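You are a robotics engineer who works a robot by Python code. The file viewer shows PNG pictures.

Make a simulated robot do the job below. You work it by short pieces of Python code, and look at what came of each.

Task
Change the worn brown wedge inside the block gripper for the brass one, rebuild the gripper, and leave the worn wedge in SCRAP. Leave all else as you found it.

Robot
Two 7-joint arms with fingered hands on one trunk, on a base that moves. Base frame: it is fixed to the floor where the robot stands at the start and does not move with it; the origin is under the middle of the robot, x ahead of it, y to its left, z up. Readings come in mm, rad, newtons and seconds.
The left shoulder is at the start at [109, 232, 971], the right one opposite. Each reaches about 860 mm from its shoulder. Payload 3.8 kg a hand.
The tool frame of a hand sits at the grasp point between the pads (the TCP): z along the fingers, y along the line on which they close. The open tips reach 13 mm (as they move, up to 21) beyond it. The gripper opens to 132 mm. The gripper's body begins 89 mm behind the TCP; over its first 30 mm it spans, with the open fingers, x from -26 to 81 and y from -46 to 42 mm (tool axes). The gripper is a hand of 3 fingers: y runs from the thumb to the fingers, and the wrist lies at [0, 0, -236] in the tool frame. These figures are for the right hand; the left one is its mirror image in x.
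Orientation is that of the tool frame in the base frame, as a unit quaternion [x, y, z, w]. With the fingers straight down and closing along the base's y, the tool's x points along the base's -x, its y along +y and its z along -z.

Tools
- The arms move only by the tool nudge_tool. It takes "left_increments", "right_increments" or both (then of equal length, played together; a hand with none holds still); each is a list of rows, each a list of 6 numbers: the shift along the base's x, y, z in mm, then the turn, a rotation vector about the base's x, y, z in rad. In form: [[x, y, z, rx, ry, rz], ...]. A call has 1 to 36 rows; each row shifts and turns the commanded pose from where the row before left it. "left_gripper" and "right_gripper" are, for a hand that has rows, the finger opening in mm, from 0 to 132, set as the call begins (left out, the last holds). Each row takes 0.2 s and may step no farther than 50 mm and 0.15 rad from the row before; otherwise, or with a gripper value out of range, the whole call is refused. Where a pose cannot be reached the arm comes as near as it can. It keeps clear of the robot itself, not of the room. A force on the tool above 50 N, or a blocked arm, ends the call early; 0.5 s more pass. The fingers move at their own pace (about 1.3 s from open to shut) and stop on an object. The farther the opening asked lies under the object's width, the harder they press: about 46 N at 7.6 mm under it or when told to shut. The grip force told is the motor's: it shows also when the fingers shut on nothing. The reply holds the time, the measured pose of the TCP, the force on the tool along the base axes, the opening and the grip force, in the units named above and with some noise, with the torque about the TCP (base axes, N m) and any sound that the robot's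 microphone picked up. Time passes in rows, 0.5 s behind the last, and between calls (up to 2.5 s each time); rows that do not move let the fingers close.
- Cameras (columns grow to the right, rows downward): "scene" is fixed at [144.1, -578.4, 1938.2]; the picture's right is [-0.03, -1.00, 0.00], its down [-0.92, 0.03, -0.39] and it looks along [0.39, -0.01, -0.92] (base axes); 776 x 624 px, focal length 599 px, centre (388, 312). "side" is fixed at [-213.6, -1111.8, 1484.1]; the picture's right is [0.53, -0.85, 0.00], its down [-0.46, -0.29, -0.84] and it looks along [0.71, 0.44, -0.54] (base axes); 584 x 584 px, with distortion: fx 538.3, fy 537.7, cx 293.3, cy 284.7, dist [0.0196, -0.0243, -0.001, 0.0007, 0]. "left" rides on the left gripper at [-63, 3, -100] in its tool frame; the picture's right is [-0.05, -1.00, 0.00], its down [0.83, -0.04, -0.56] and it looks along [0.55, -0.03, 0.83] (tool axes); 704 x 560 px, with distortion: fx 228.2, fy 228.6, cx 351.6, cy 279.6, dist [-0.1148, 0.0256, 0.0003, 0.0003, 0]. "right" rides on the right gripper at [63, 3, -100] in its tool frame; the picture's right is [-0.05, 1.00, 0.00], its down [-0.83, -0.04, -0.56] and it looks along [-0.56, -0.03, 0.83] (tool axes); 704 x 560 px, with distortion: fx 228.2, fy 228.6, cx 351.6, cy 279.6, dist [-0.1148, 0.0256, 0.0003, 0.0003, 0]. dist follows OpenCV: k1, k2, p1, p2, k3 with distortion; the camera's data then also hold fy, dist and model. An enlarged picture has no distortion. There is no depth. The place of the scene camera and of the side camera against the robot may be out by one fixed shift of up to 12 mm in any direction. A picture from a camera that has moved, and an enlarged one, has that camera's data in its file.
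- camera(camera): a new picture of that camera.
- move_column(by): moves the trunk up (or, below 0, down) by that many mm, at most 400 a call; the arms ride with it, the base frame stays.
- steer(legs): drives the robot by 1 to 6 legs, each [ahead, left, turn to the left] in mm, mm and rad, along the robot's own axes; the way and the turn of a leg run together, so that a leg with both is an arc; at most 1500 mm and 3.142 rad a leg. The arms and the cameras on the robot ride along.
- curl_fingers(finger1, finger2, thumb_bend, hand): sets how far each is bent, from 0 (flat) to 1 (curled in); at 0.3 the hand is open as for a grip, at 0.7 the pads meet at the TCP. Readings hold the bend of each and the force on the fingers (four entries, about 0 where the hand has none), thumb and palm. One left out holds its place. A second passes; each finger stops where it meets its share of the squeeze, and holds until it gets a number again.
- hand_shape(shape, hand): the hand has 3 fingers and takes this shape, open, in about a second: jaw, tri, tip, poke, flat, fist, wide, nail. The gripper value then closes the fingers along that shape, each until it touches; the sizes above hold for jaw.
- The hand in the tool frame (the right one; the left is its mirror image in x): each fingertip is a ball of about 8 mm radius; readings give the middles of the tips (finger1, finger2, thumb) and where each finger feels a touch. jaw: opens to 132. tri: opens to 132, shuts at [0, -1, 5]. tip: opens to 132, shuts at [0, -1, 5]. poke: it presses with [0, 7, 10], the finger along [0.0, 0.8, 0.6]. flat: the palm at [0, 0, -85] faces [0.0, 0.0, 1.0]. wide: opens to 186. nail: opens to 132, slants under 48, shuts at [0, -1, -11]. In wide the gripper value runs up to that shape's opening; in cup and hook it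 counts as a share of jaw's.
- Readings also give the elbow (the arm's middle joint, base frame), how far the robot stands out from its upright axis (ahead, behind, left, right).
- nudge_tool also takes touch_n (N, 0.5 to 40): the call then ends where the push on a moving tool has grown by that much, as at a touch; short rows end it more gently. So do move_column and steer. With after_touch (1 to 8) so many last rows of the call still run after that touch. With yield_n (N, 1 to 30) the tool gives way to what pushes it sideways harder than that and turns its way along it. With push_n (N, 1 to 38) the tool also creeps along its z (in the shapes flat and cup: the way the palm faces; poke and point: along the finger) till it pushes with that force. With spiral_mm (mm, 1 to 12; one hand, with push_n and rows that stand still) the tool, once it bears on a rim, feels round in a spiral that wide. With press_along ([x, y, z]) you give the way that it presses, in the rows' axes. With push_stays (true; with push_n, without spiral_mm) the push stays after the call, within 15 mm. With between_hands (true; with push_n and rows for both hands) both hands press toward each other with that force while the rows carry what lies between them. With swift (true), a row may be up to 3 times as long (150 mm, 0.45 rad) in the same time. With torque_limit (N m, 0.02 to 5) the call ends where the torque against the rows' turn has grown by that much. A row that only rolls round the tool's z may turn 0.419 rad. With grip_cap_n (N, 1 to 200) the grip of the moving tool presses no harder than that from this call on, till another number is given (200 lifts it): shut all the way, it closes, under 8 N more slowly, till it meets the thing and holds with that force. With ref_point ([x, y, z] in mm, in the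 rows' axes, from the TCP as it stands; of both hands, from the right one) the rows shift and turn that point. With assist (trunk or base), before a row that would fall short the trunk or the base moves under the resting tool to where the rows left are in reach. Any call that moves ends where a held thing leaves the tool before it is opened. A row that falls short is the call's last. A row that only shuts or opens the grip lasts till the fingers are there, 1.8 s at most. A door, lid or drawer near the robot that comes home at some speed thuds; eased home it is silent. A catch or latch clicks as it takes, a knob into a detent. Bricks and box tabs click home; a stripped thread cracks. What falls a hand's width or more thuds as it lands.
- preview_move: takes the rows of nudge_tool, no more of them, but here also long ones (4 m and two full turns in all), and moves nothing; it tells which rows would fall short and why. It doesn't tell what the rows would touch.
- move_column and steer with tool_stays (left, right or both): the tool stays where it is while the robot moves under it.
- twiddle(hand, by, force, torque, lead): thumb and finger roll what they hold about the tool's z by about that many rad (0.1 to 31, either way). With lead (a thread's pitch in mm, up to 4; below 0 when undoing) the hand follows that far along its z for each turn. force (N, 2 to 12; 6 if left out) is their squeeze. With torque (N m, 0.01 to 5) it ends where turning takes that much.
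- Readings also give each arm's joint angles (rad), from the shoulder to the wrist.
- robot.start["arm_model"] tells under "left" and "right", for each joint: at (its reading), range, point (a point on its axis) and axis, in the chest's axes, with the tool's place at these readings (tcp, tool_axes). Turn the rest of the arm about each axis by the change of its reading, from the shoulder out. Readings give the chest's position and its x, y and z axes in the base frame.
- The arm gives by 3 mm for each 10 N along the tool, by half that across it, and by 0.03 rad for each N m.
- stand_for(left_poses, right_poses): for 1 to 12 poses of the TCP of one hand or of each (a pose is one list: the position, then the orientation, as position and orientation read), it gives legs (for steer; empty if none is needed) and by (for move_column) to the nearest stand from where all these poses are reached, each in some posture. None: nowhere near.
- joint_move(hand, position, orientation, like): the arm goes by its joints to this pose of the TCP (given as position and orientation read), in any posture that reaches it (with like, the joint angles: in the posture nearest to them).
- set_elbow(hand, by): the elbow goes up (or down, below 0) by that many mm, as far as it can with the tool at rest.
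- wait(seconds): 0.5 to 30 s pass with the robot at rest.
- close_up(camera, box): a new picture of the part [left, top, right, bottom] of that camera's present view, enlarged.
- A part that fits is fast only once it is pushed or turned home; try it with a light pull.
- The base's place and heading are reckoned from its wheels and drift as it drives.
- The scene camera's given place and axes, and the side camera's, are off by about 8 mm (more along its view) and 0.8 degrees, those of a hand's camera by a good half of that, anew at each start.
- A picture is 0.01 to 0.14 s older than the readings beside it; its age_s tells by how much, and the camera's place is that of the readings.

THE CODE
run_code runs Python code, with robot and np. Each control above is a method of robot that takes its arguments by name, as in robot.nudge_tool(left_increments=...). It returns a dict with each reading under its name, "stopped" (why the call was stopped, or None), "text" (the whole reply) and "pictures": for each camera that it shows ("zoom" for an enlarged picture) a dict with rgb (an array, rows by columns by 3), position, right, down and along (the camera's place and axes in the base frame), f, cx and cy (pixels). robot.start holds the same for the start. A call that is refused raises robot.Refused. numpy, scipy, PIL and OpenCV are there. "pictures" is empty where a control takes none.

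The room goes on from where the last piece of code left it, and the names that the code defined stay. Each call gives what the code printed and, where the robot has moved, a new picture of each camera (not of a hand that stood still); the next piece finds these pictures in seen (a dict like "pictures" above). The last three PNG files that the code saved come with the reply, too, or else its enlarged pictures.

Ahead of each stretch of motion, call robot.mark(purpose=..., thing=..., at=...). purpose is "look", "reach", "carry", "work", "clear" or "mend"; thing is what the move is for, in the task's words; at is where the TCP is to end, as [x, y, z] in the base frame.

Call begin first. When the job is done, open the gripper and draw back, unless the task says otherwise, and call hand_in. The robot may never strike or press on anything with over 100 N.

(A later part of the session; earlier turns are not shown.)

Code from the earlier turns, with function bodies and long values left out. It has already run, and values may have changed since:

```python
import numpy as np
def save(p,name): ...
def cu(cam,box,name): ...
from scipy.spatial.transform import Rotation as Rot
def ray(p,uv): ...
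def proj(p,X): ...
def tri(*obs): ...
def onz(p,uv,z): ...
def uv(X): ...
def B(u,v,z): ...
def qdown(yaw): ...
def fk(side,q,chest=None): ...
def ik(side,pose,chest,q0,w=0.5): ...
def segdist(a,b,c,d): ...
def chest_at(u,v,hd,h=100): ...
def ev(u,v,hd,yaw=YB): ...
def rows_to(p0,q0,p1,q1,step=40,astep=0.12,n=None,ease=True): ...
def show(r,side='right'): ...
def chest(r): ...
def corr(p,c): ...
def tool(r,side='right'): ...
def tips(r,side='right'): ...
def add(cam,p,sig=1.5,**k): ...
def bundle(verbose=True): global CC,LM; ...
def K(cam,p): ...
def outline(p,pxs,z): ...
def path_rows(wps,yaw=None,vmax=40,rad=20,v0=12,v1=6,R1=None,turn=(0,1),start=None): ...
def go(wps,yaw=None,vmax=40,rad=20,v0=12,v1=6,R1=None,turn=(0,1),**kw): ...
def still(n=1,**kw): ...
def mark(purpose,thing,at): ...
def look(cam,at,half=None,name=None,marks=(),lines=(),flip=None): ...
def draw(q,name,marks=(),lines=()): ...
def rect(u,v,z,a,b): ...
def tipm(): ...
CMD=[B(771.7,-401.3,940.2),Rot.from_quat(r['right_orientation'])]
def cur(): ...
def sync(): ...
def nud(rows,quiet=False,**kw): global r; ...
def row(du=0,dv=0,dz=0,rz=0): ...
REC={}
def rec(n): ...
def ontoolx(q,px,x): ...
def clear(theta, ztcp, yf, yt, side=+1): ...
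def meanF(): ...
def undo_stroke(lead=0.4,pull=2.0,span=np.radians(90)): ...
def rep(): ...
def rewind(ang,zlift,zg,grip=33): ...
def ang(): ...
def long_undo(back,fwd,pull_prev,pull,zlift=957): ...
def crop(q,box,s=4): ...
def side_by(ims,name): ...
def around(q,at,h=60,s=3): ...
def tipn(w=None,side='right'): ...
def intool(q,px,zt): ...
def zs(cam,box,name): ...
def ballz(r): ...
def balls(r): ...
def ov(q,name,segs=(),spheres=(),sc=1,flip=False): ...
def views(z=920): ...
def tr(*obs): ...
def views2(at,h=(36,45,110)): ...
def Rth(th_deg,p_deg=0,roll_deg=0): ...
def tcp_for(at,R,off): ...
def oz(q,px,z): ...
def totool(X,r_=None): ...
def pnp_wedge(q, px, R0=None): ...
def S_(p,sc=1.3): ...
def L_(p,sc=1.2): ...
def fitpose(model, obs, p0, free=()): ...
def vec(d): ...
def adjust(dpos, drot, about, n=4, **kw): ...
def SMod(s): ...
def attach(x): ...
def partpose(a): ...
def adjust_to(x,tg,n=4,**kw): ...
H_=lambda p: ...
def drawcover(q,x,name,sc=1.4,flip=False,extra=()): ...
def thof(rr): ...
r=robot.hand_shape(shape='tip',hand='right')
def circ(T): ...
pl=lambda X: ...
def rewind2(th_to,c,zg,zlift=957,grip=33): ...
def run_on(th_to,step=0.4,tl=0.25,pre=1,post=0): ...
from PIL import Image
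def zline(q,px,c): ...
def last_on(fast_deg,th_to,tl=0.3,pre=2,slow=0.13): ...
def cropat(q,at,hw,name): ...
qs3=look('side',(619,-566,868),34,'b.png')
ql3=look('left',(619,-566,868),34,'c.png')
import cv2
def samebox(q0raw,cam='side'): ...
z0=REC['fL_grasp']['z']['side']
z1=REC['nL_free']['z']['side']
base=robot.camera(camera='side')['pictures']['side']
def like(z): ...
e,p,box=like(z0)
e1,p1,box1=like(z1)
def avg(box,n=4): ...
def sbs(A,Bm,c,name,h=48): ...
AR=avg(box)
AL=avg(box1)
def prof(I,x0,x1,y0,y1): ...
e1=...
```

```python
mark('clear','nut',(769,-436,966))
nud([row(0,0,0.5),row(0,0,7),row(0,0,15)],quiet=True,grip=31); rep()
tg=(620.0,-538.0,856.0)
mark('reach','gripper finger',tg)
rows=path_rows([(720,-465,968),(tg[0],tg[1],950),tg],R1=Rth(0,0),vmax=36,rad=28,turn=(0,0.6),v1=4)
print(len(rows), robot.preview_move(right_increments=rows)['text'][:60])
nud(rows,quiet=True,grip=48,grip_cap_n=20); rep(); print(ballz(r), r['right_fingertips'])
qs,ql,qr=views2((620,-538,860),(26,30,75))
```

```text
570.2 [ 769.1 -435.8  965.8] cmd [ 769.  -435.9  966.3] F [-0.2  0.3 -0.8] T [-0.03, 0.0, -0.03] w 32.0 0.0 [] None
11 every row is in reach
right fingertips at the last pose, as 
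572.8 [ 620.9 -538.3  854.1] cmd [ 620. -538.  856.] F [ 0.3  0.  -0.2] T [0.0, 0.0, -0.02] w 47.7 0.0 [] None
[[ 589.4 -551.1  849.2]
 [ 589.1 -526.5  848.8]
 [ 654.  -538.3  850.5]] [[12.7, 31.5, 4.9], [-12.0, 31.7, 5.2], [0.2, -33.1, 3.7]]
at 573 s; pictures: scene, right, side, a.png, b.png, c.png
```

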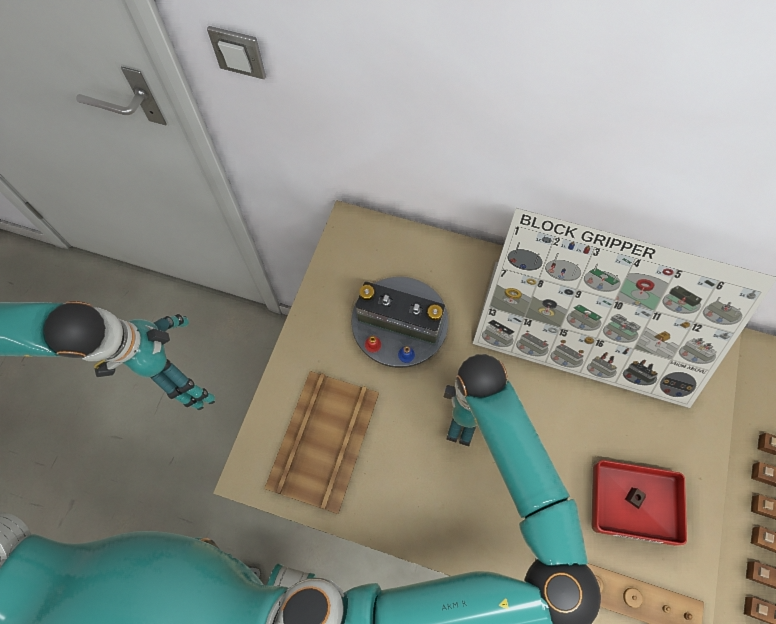

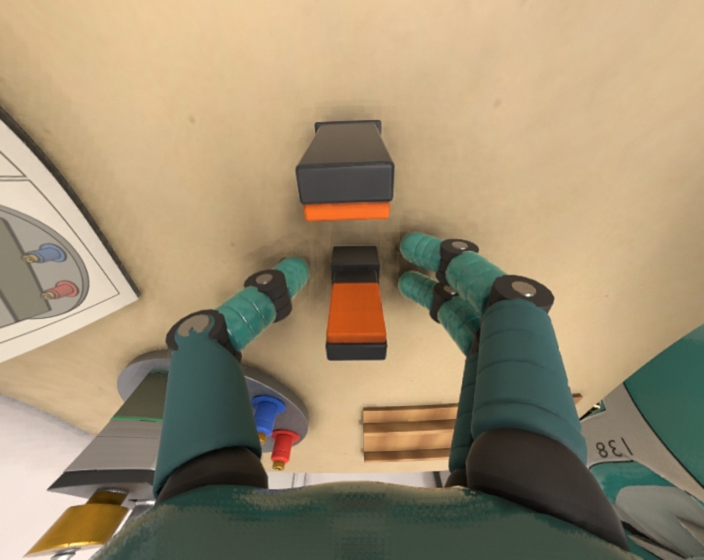

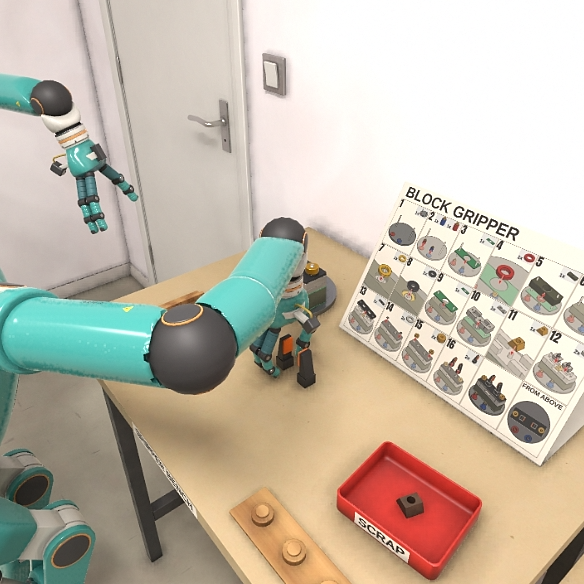

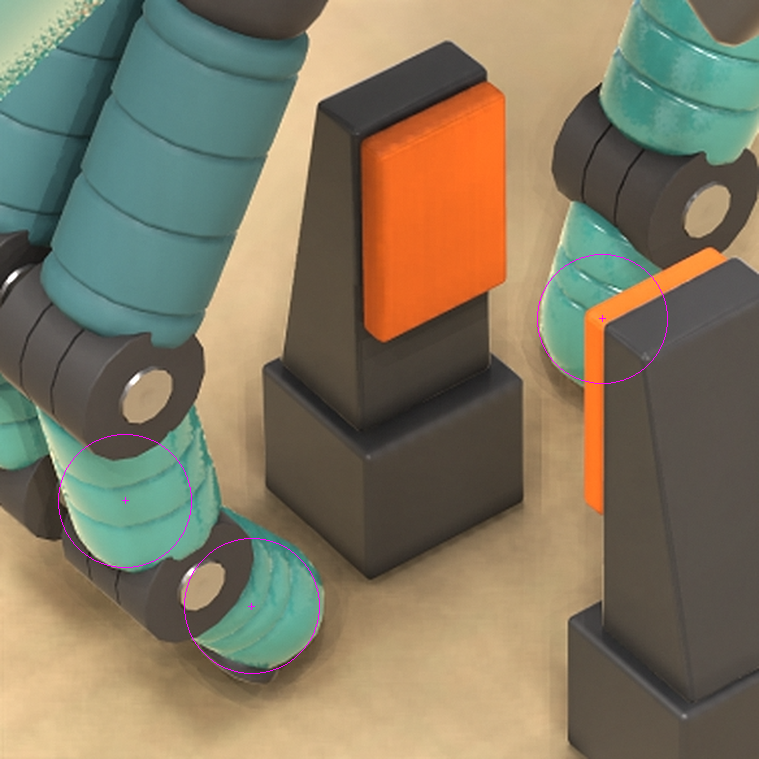

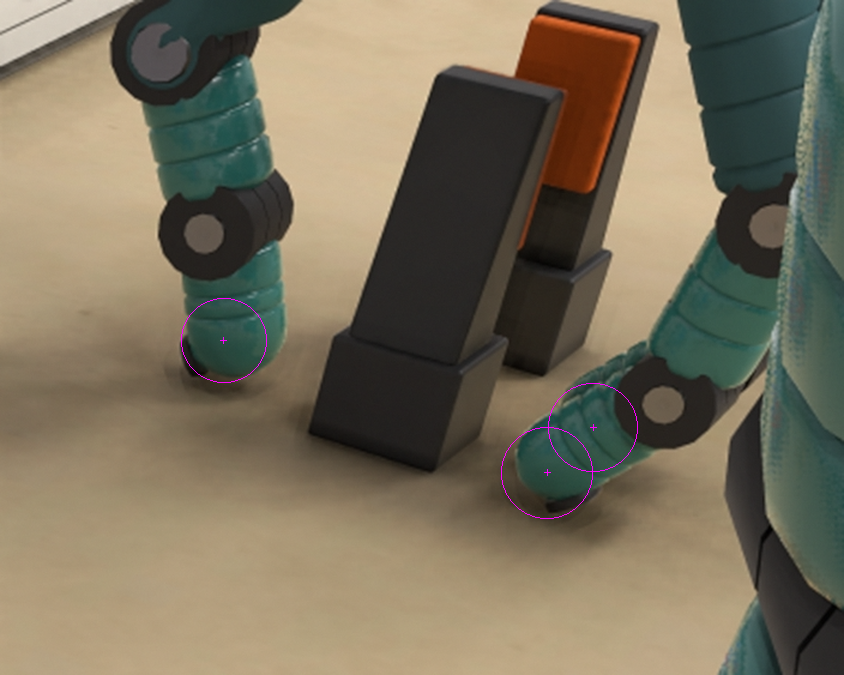

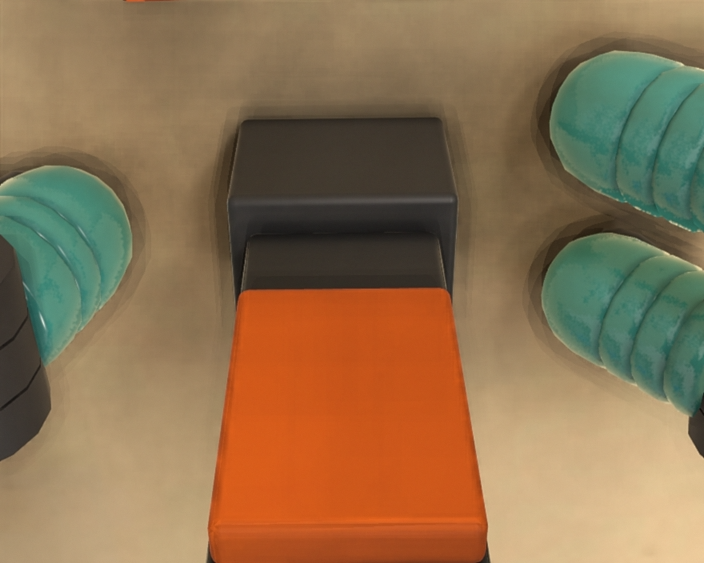

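```python
def intool2(rr,q,px,zt):
    p=np.array(rr['right_position'],float); R=Rot.from_quat(rr['right_orientation']).as_matrix(); o,d=ray(q,px); o=R.T@(o-p); d=R.T@d; return np.round(o+d*(zt-o[2])/d[2],1)
rp=REC['fL_put']['r']; qp=K('right',REC['fL_put']['z']['right'])
print('put',intool2(rp,qp,(228,214),-2.5),intool2(rp,qp,(469,207),-2.5),intool2(rp,qp,(235,128),15.5))
print('now',intool2(r,qr,(230,200),-2.5),intool2(r,qr,(457,197),-2.5),intool2(r,qr,(240,120),15.5),intool2(r,qr,(444,118),15.5))
```

```text
put [  7.4 -13.3  -2.5] [ 7.2 10.7 -2.5] [  8.5 -14.   15.5]
now [  8.2 -11.6  -2.5] [ 7.6 12.6 -2.5] [  9.2 -11.8  15.5] [ 8.4 12.7 15.5]
at 573 s; pictures: none, as the robot has not moved
```

```python
mark('work','gripper finger',(619.3,-538.2,856))
nud([row(-0.7,-0.2,0)]+[row()]*4,quiet=True,grip=0,grip_cap_n=20); rep(); print(r['right_fingertips'],r['right_finger forces'])
qs,ql,qr=views2((620,-538,860),(26,30,75))
```

```text
575.2 [ 620.8 -538.3  854.2] cmd [ 619.3 -538.2  856. ] F [ 0.1  0.1 -0.1] T [0.0, 0.01, 0.03] w 19.2 14.2 [] None
[[12.5, 17.8, 3.8], [-11.6, 18.2, 4.5], [-0.1, -17.5, 4.3]] [6.2, 7.0, 0.0, 0.1, 12.9, 0.0]
at 575 s; pictures: scene, right, side, a.png, b.png, c.png
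```

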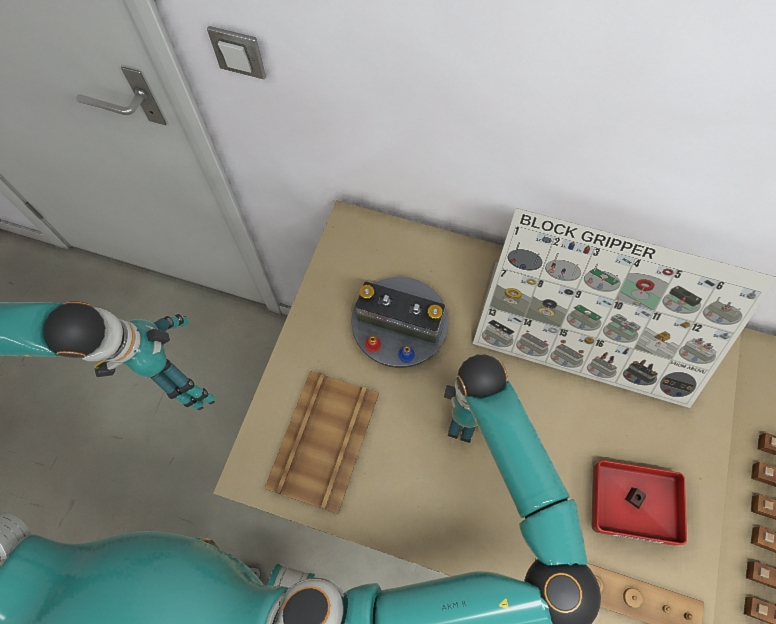

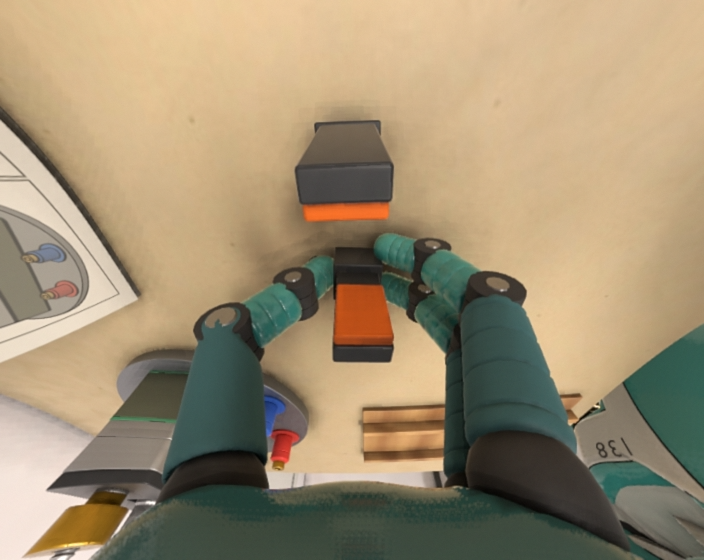

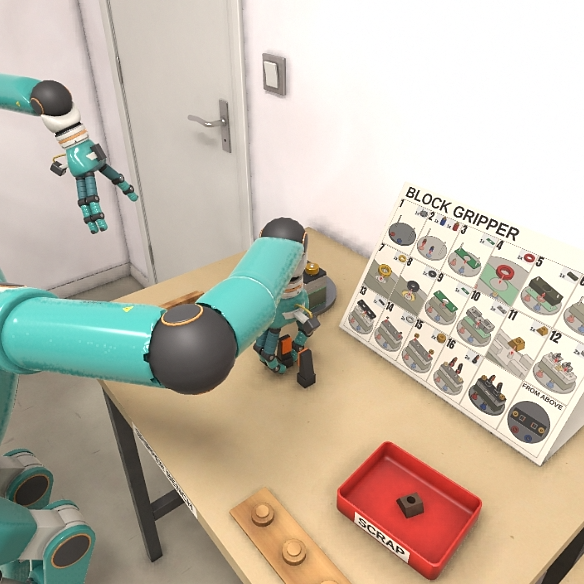

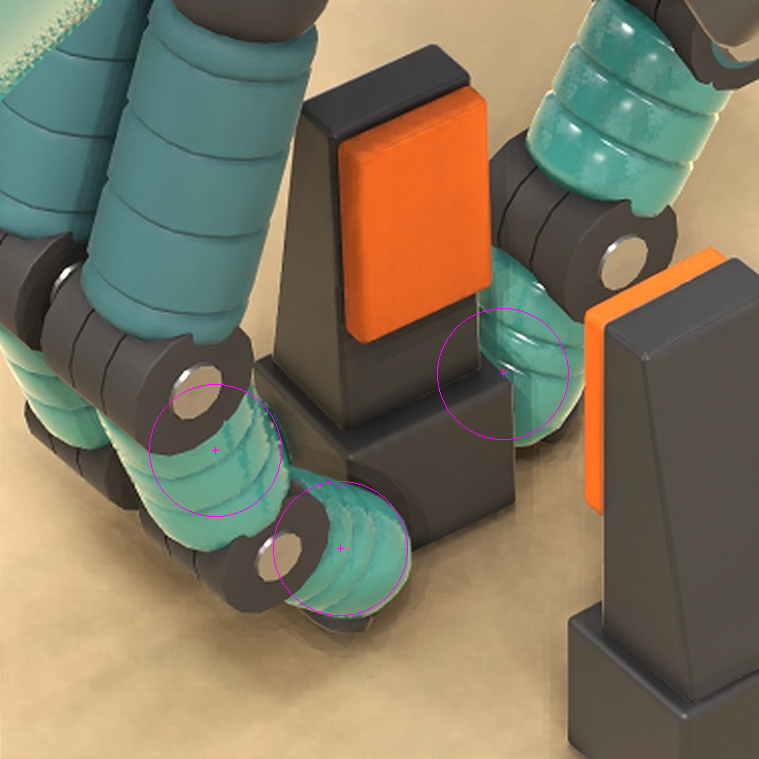

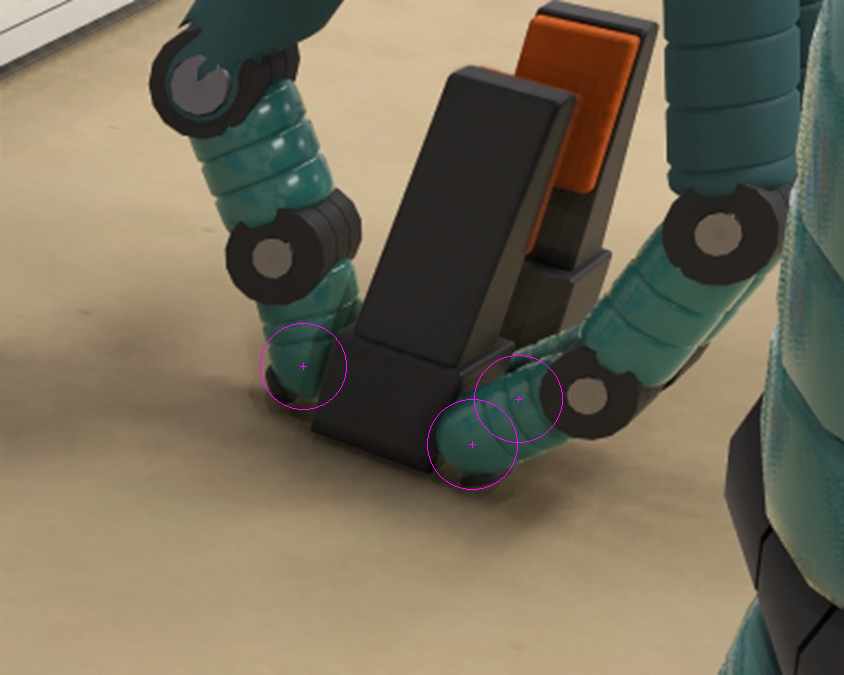

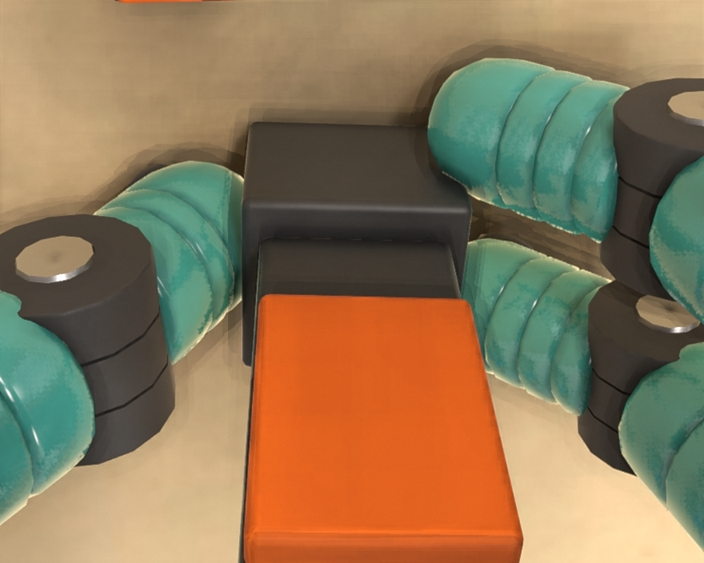

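```python
obs={'tFL':((319,104),(549,97)),'tBL':((447,42),(438,72)),'tFR':((358,133),(564,91)),'mFL':((264,367),(460,371)),'mFR':((369,456),(508,337)),'bFL':((266,486),(434,471)),'bFR':((371,578),(481,428))}
for k,(a,b) in obs.items(): print(k,tr((qs,S_(a)),(ql,L_(b))))
qs4=look('side',(769.3,-372,935),26,'a.png'); ql4=look('left',(769.3,-372,935),26,'b.png'); ov(ql4,'b.png',(),(),1.2,True); ov(qs4,'a.png',(),(),1.3)
e1,p1,box1=like(z1); AL=avg(box1); sbs(z1['rgb'],AL,(292,315),'c.png')
```

```text
tFL (array([ 610.3, -539. ,  907.4]), [[0.8, -1.1], [-0.6, -0.8]])
tBL (array([ 629.3, -539.2,  907.1]), [[0.8, -1.2], [-0.6, -0.8]])
tFR (array([ 610.2, -546.1,  907.1]), [[-0.7, 0.9], [0.5, 0.7]])
mFL (array([ 608.7, -528.8,  861. ]), [[0.1, -0.1], [-0.1, -0.1]])
mFR (array([ 608. , -550. ,  861.4]), [[-1.1, 1.3], [0.8, 0.9]])
bFL (array([ 608.2, -528.9,  841.9]), [[-1.2, 1.4], [0.9, 1.0]])
bFR (array([ 607.7, -550.8,  843. ]), [[0.2, -0.3], [-0.2, -0.2]])
at 575 s; pictures: b.png, a.png, c.png
```

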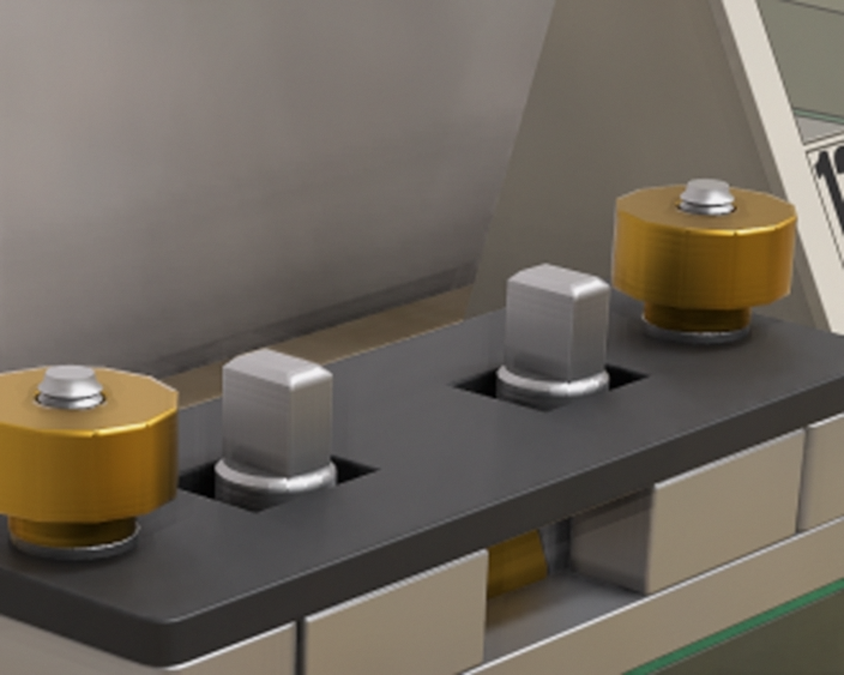

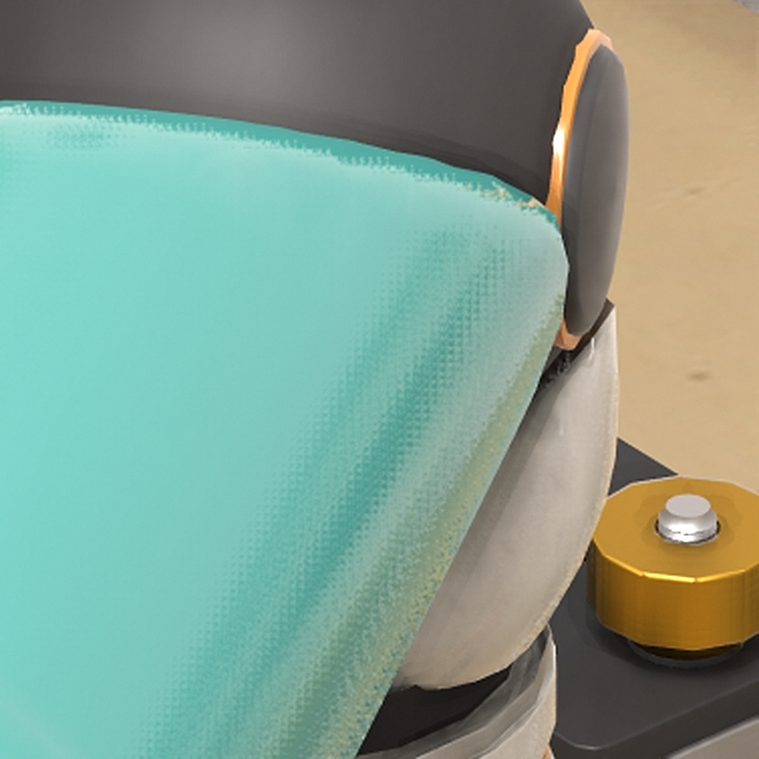

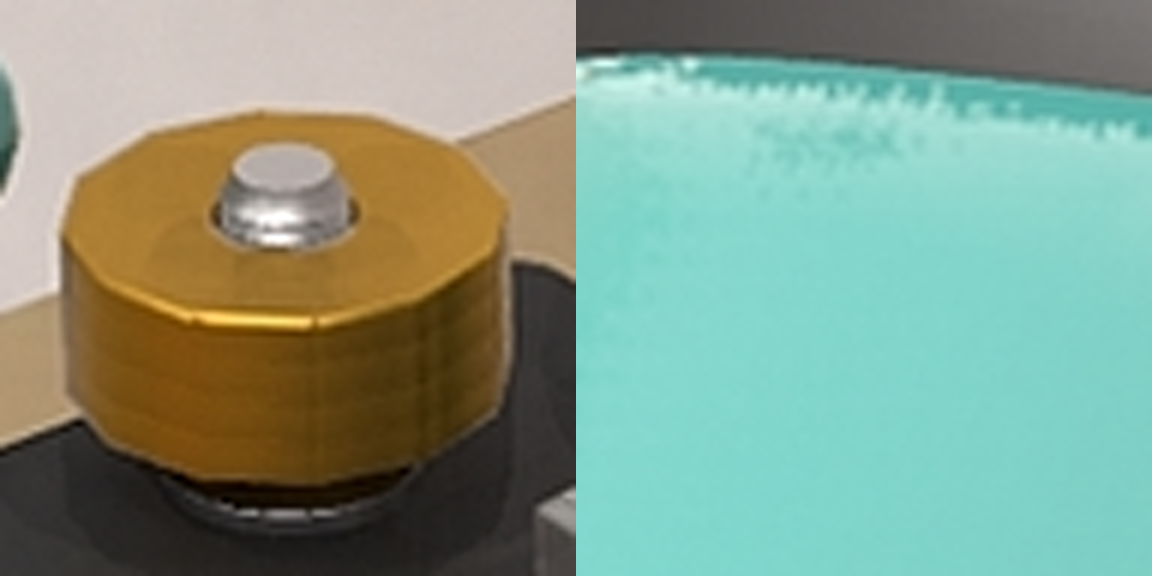

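```python
FM={'tFL':(-9.5,0.5,65.3),'tBL':(9.5,0.5,65.3),'tFR':(-9.5,-6.5,65.3),'tBR':(9.5,-6.5,65.3),
    'mFL':(-11.6,10.7,19.2),'mFR':(-11.6,-10.7,19.2),'mBL':(11.6,10.7,19.2),'mBR':(11.6,-10.7,19.2),
    'bFL':(-11.8,10.9,0.2),'bFR':(-11.8,-10.9,0.2),'bBL':(11.8,10.9,0.2),'bBR':(11.8,-10.9,0.2)}
FM={k:np.array(v) for k,v in FM.items()}
PL=(769.3,-342.3); PR=(769.3,-401.1)
tg=(770.4,-342.0,958.5)
mark('carry','gripper finger',(tg[0],tg[1],941))
p=uv(CMD[0])
rows=[row(0,0,5),row(0,0,10)]+path_rows([(p[0],p[1]+3,915),(680,-420,975),(tg[0],tg[1],975),tg],R1=Rth(0,1.0),vmax=34,rad=35,v0=12,v1=4,start=(CMD[0]+[0,0,15],CMD[1]))+[row()]
nud(rows,quiet=True); rep(); print(r['right_fingertips'],r['right_finger forces'])
qs,ql,qr=views2((PL[0],PL[1],968),(26,34,75))
```

```text
578.4 [ 772.2 -342.3  958.2] cmd [ 770.4 -342.   958.5] F [-0.1 -0.1 -0.2] T [-0.01, 0.0, -0.01] w 18.7 14.2 [] None
[[12.5, 17.8, 3.8], [-11.6, 18.2, 4.5], [-0.1, -17.5, 4.3]] [6.1, 7.3, 0.0, 0.0, 12.9, 0.0]
at 578 s; pictures: scene, right, side, a.png, b.png, c.png
```

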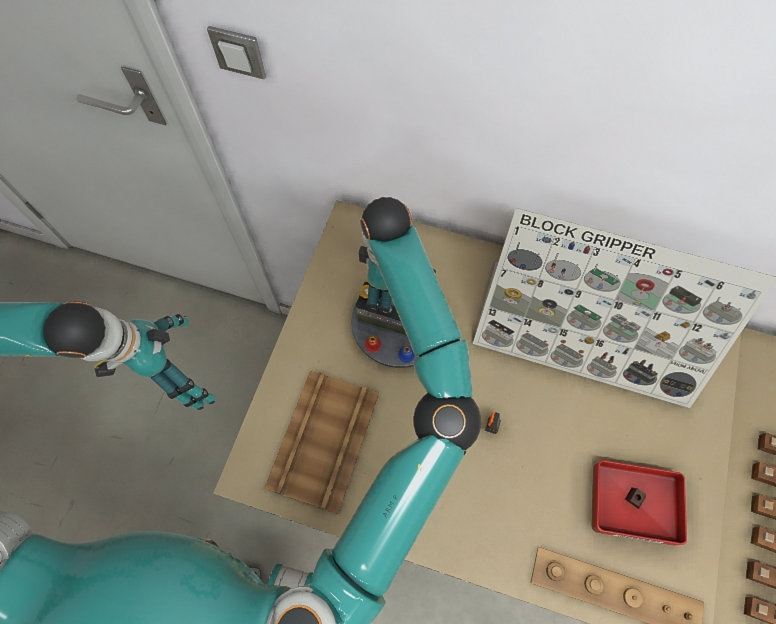

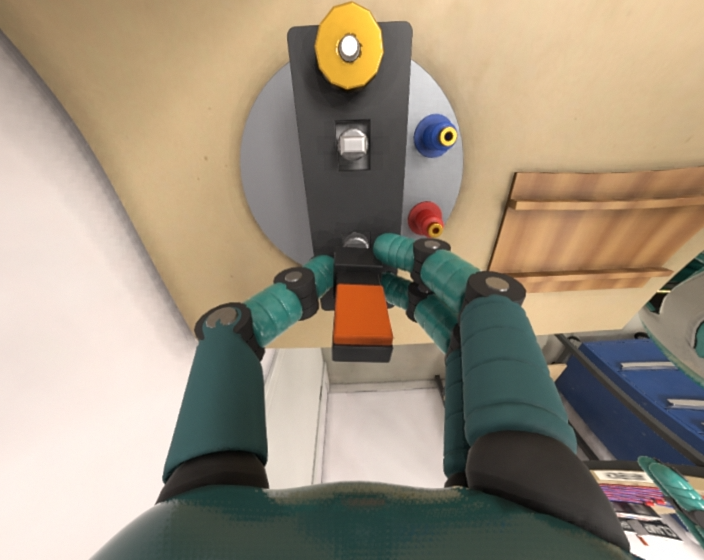

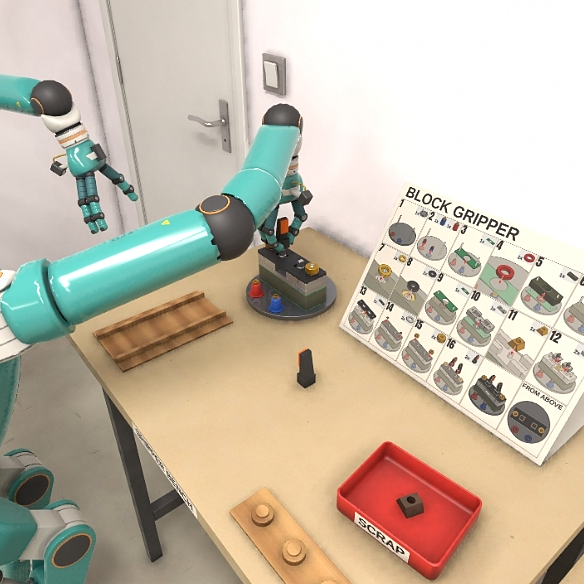

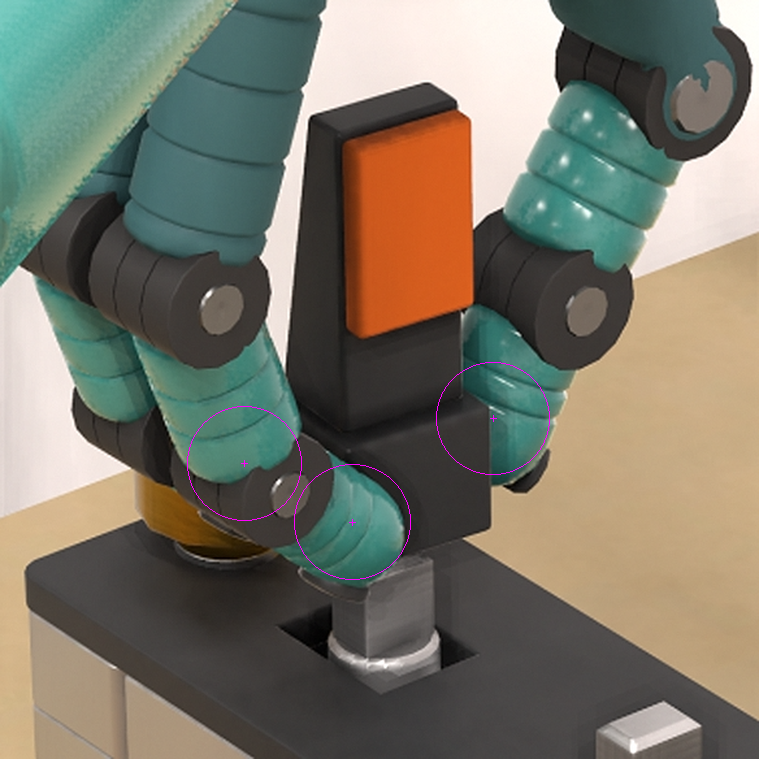

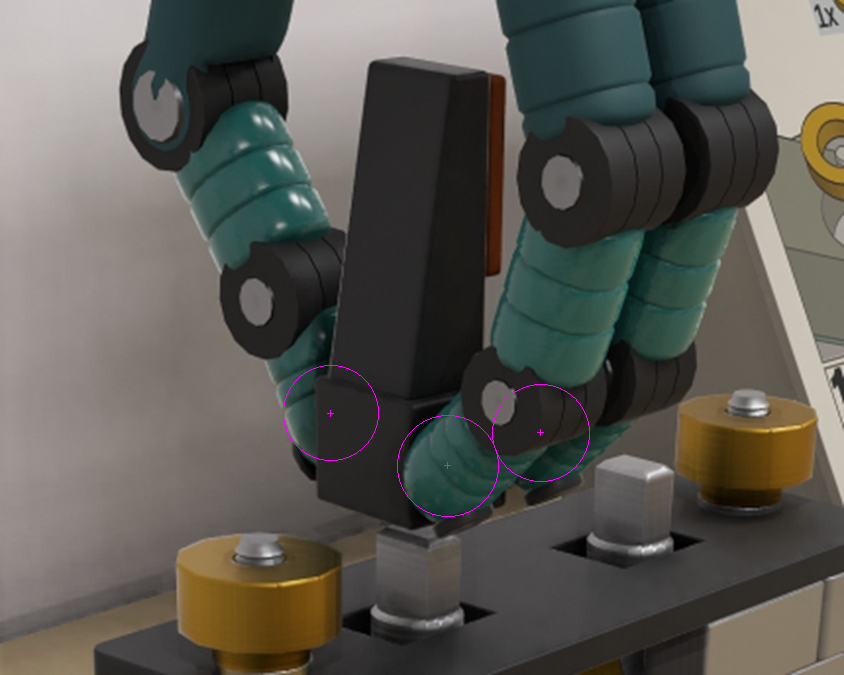

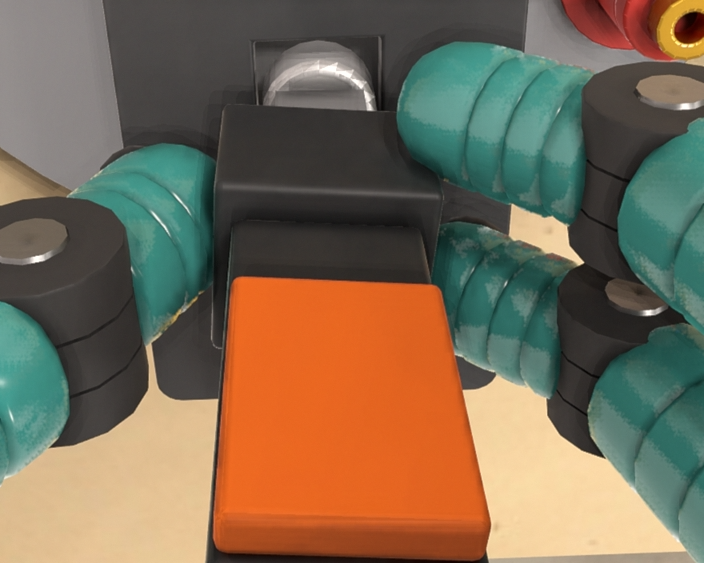

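```python
sp={k:S_(v) for k,v in {'tFL':(312,116),'tBL':(428,83),'tFR':(338,139),'tBR':(458,107),'mFR':(352,435),'mBR':(490,401),'bBR':(491,529)}.items()}
lp={k:L_(v) for k,v in {'tBL':(370,62),'tFL':(456,73),'tFR':(486,73),'mBL':(317,380),'mFL':(413,402),'bBL':(318,498),'bFL':(413,527)}.items()}
hp={'bBR':(225,106),'mBR':(216,188),'mFR':(441,196)}
xf,e,res=fitpose(FM,[(qs,sp,[],None),(ql,lp,[],None)],[0,0,0,770,-342,943]); print(np.round(xf,2),e)
# post by the same cameras
print('collar',tr((qs,S_((384,646))),(ql,L_((418,613)))))
print('post side',[np.round(np.array(proj(qs,B(PL[0]+a,PL[1]+b,937)))*1.3,1) for a,b in ((-6,4),(-6,-4),(6,-4))], 'left',[np.round((np.array([703,562])-np.array(proj(ql,B(PL[0]+a,PL[1]+b,937))))*1.2,1) for a,b in ((6,4),(-6,4),(-6,-4))])
a=oz(qr,(225,106),943.5); b=oz(qr,(398,112),943.5); print('yaw finger edge',a,b,np.degrees(np.arctan2(a[1]-b[1],a[0]-b[0])))
a=onz(qr,(216,188),962.5); b=onz(qr,(441,196),962.5); a=uv(a);b=uv(b); print(a,b,np.degrees(np.arctan2(a[1]-b[1],a[0]-b[0])))
a=uv(onz(qr,(251,41),923.2)); b=uv(onz(qr,(383,36),923.2)); print('window',a,b,np.degrees(np.arctan2(a[1]-b[1],a[0]-b[0])))
print('collar by hand',oz(qr,(319,101),925.5))
```

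```text
[  -0.8    0.6   -4.9  770.  -340.8  943.4] 0.5747184018934908
collar (array([ 769.3, -342.4,  924. ]), [[0.1, -0.4], [-0.2, -0.3]])
post side [array([331.9, 568.2]), array([366.6, 589.9]), array([433.3, 563.4])] left [array([377.1, 534.4]), array([430.7, 549.8]), array([461.9, 539.9])]
yaw finger edge [ 782.6 -351.1  943.5] [ 762.2 -349.4  943.5] -4.76364169072631
[ 782.7 -350.7  962.5] [ 759.5 -348.7  962.5] -4.964467035018479
window [ 780.1 -351.1  923.2] [ 762.4 -351.1  923.2] -0.2598533799213702
collar by hand [ 771.3 -343.   925.5]
at 578 s; pictures: none, as the robot has not moved
```

```python
adjust_to(xf,[0,0,-0.4,769.3,-342.4,940.5],3,quiet=True); rep()
qs,ql,qr=views2((PL[0],PL[1],968),(26,34,75))
```

```text
579.4 [ 770.3 -343.8  955.2] cmd [ 769.7 -343.6  955.6] F [ 0.3  0.2 -0.3] T [0.0, 0.02, -0.02] w 18.8 13.9 [] None
at 579 s; pictures: scene, right, side, a.png, b.png, c.png
```

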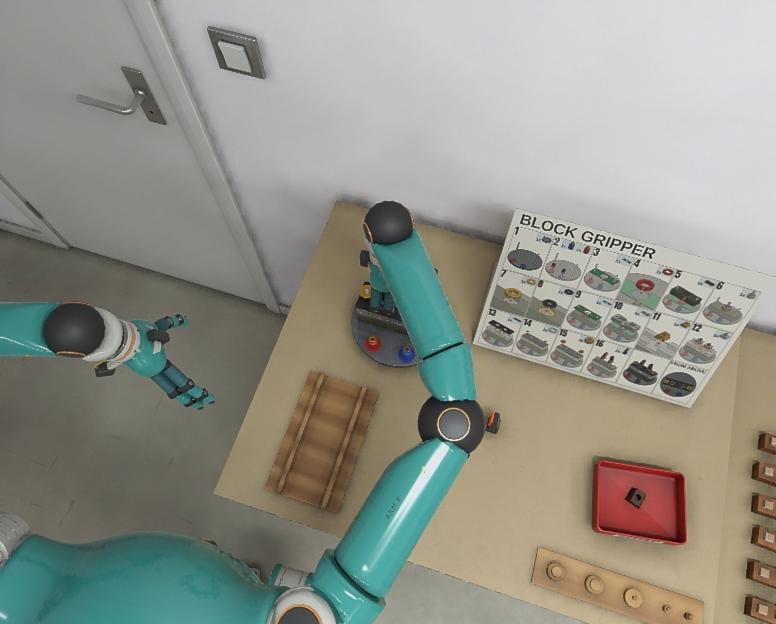

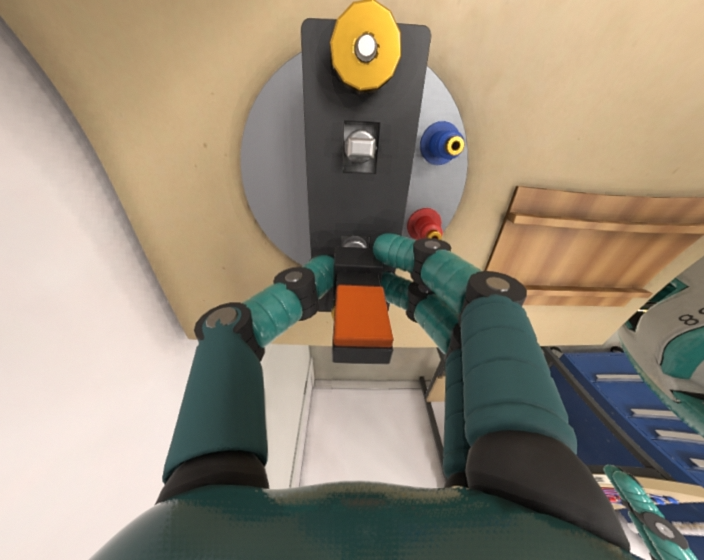

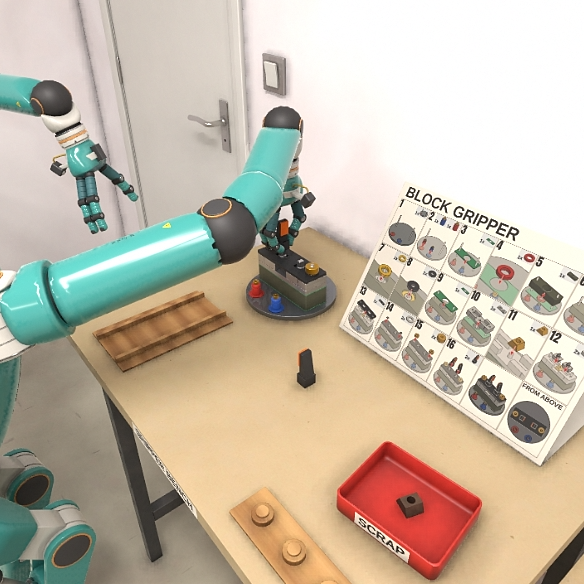

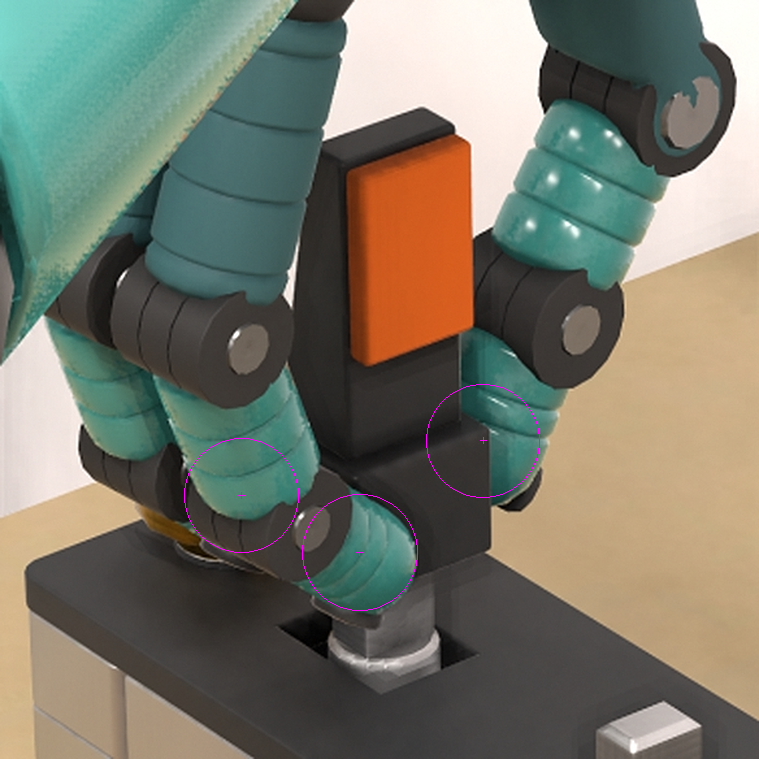

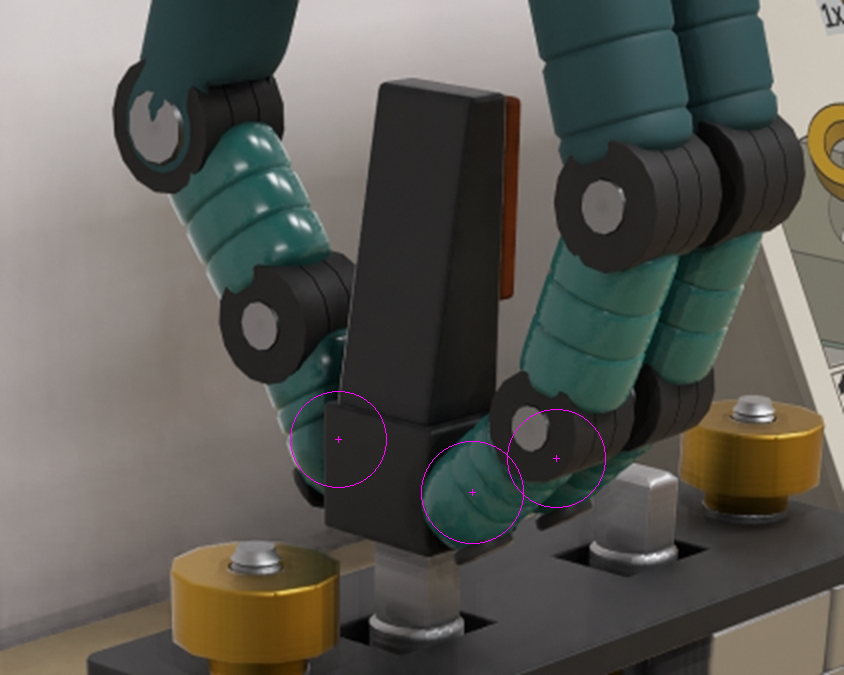

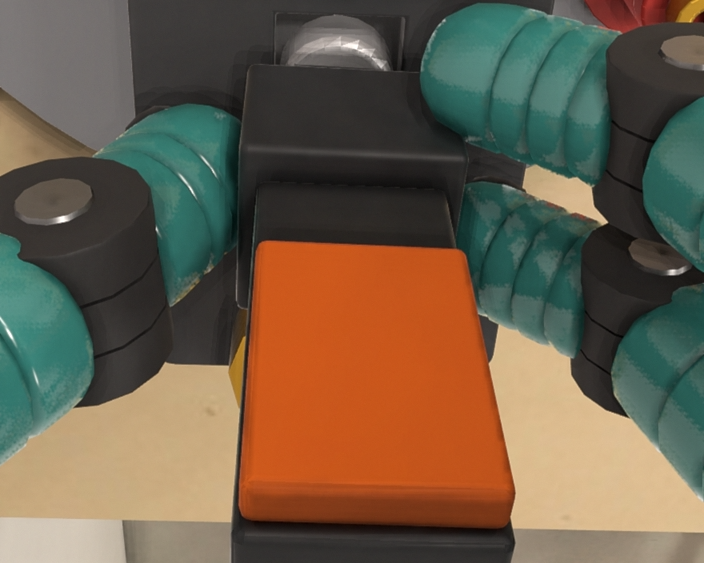

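```python
sp={k:S_(v) for k,v in {'tBL':(421,107),'tFR':(345,166),'tBR':(454,130),'mFR':(362,461),'mBR':(489,424),'bBR':(491,550)}.items()}
lp={k:L_(v) for k,v in {'tBL':(380,82),'tFL':(473,97),'tFR':(503,94),'mBL':(326,403),'mFL':(428,428),'bBL':(325,523),'bFL':(428,555)}.items()}
xf,e,res=fitpose(FM,[(qs,sp,[],None),(ql,lp,[],None)],[0,0,0,770,-342,940]); print(np.round(xf,2),e)
print('collar',tr((qs,S_((384,646))),(ql,L_((417,624)))))
a=uv(onz(qr,(242,150),959.5)); b=uv(onz(qr,(466,159),959.5)); print(a,b,(a+b)/2,np.degrees(np.arctan2(a[1]-b[1],a[0]-b[0])))
a=uv(onz(qr,(274,12),923.2)); b=uv(onz(qr,(406,17),923.2)); print('window',a,b,(a+b)/2,np.degrees(np.arctan2(a[1]-b[1],a[0]-b[0])))
print('collar by hand',oz(qr,(336,76),925.5))
```

```text
[  -0.4    0.    -0.9  769.1 -341.9  940.4] 0.5834220254645079
collar (array([ 769.4, -342.2,  923.8]), [[0.1, -0.2], [-0.1, -0.1]])
[ 780.9 -352.   959.5] [ 757.8 -351.8  959.5] [ 769.3 -351.9  959.5] -0.5565937837596009
window [ 778.9 -352.   923.2] [ 761.5 -352.   923.2] [ 770.2 -352.   923.2] -0.19257566654764782
collar by hand [ 770.4 -344.2  925.5]
at 579 s; pictures: none, as the robot has not moved
```

```python
nud([row(0.6,-0.4,-1),row(0,0,-1.5),row(0,0,-1.5),row(0,0,-2),row(0,0,-2.5),row(0,0,-2.5),row(0,0,-2),row(0,0,-1.5),row(0,0,-1.5)],quiet=True,touch_n=5); rep(); print(r['right_fingertips'],r['right_finger forces'])
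qs,ql,qr=views2((PL[0],PL[1],955),(26,34,75))
```

```text
581.7 [ 770.5 -344.8  940.2] cmd [ 770.3 -344.   939.6] F [-0.6  1.1  2. ] T [-0.01, 0.0, 0.01] w 20.0 15.0 ['heard: snap'] None
[[12.0, 18.0, 4.5], [-11.6, 18.2, 4.5], [0.1, -16.4, 3.6]] [6.9, 9.8, 0.0, 0.0, 15.9, 0.0]
at 582 s; pictures: scene, right, side, a.png, b.png, c.png
```

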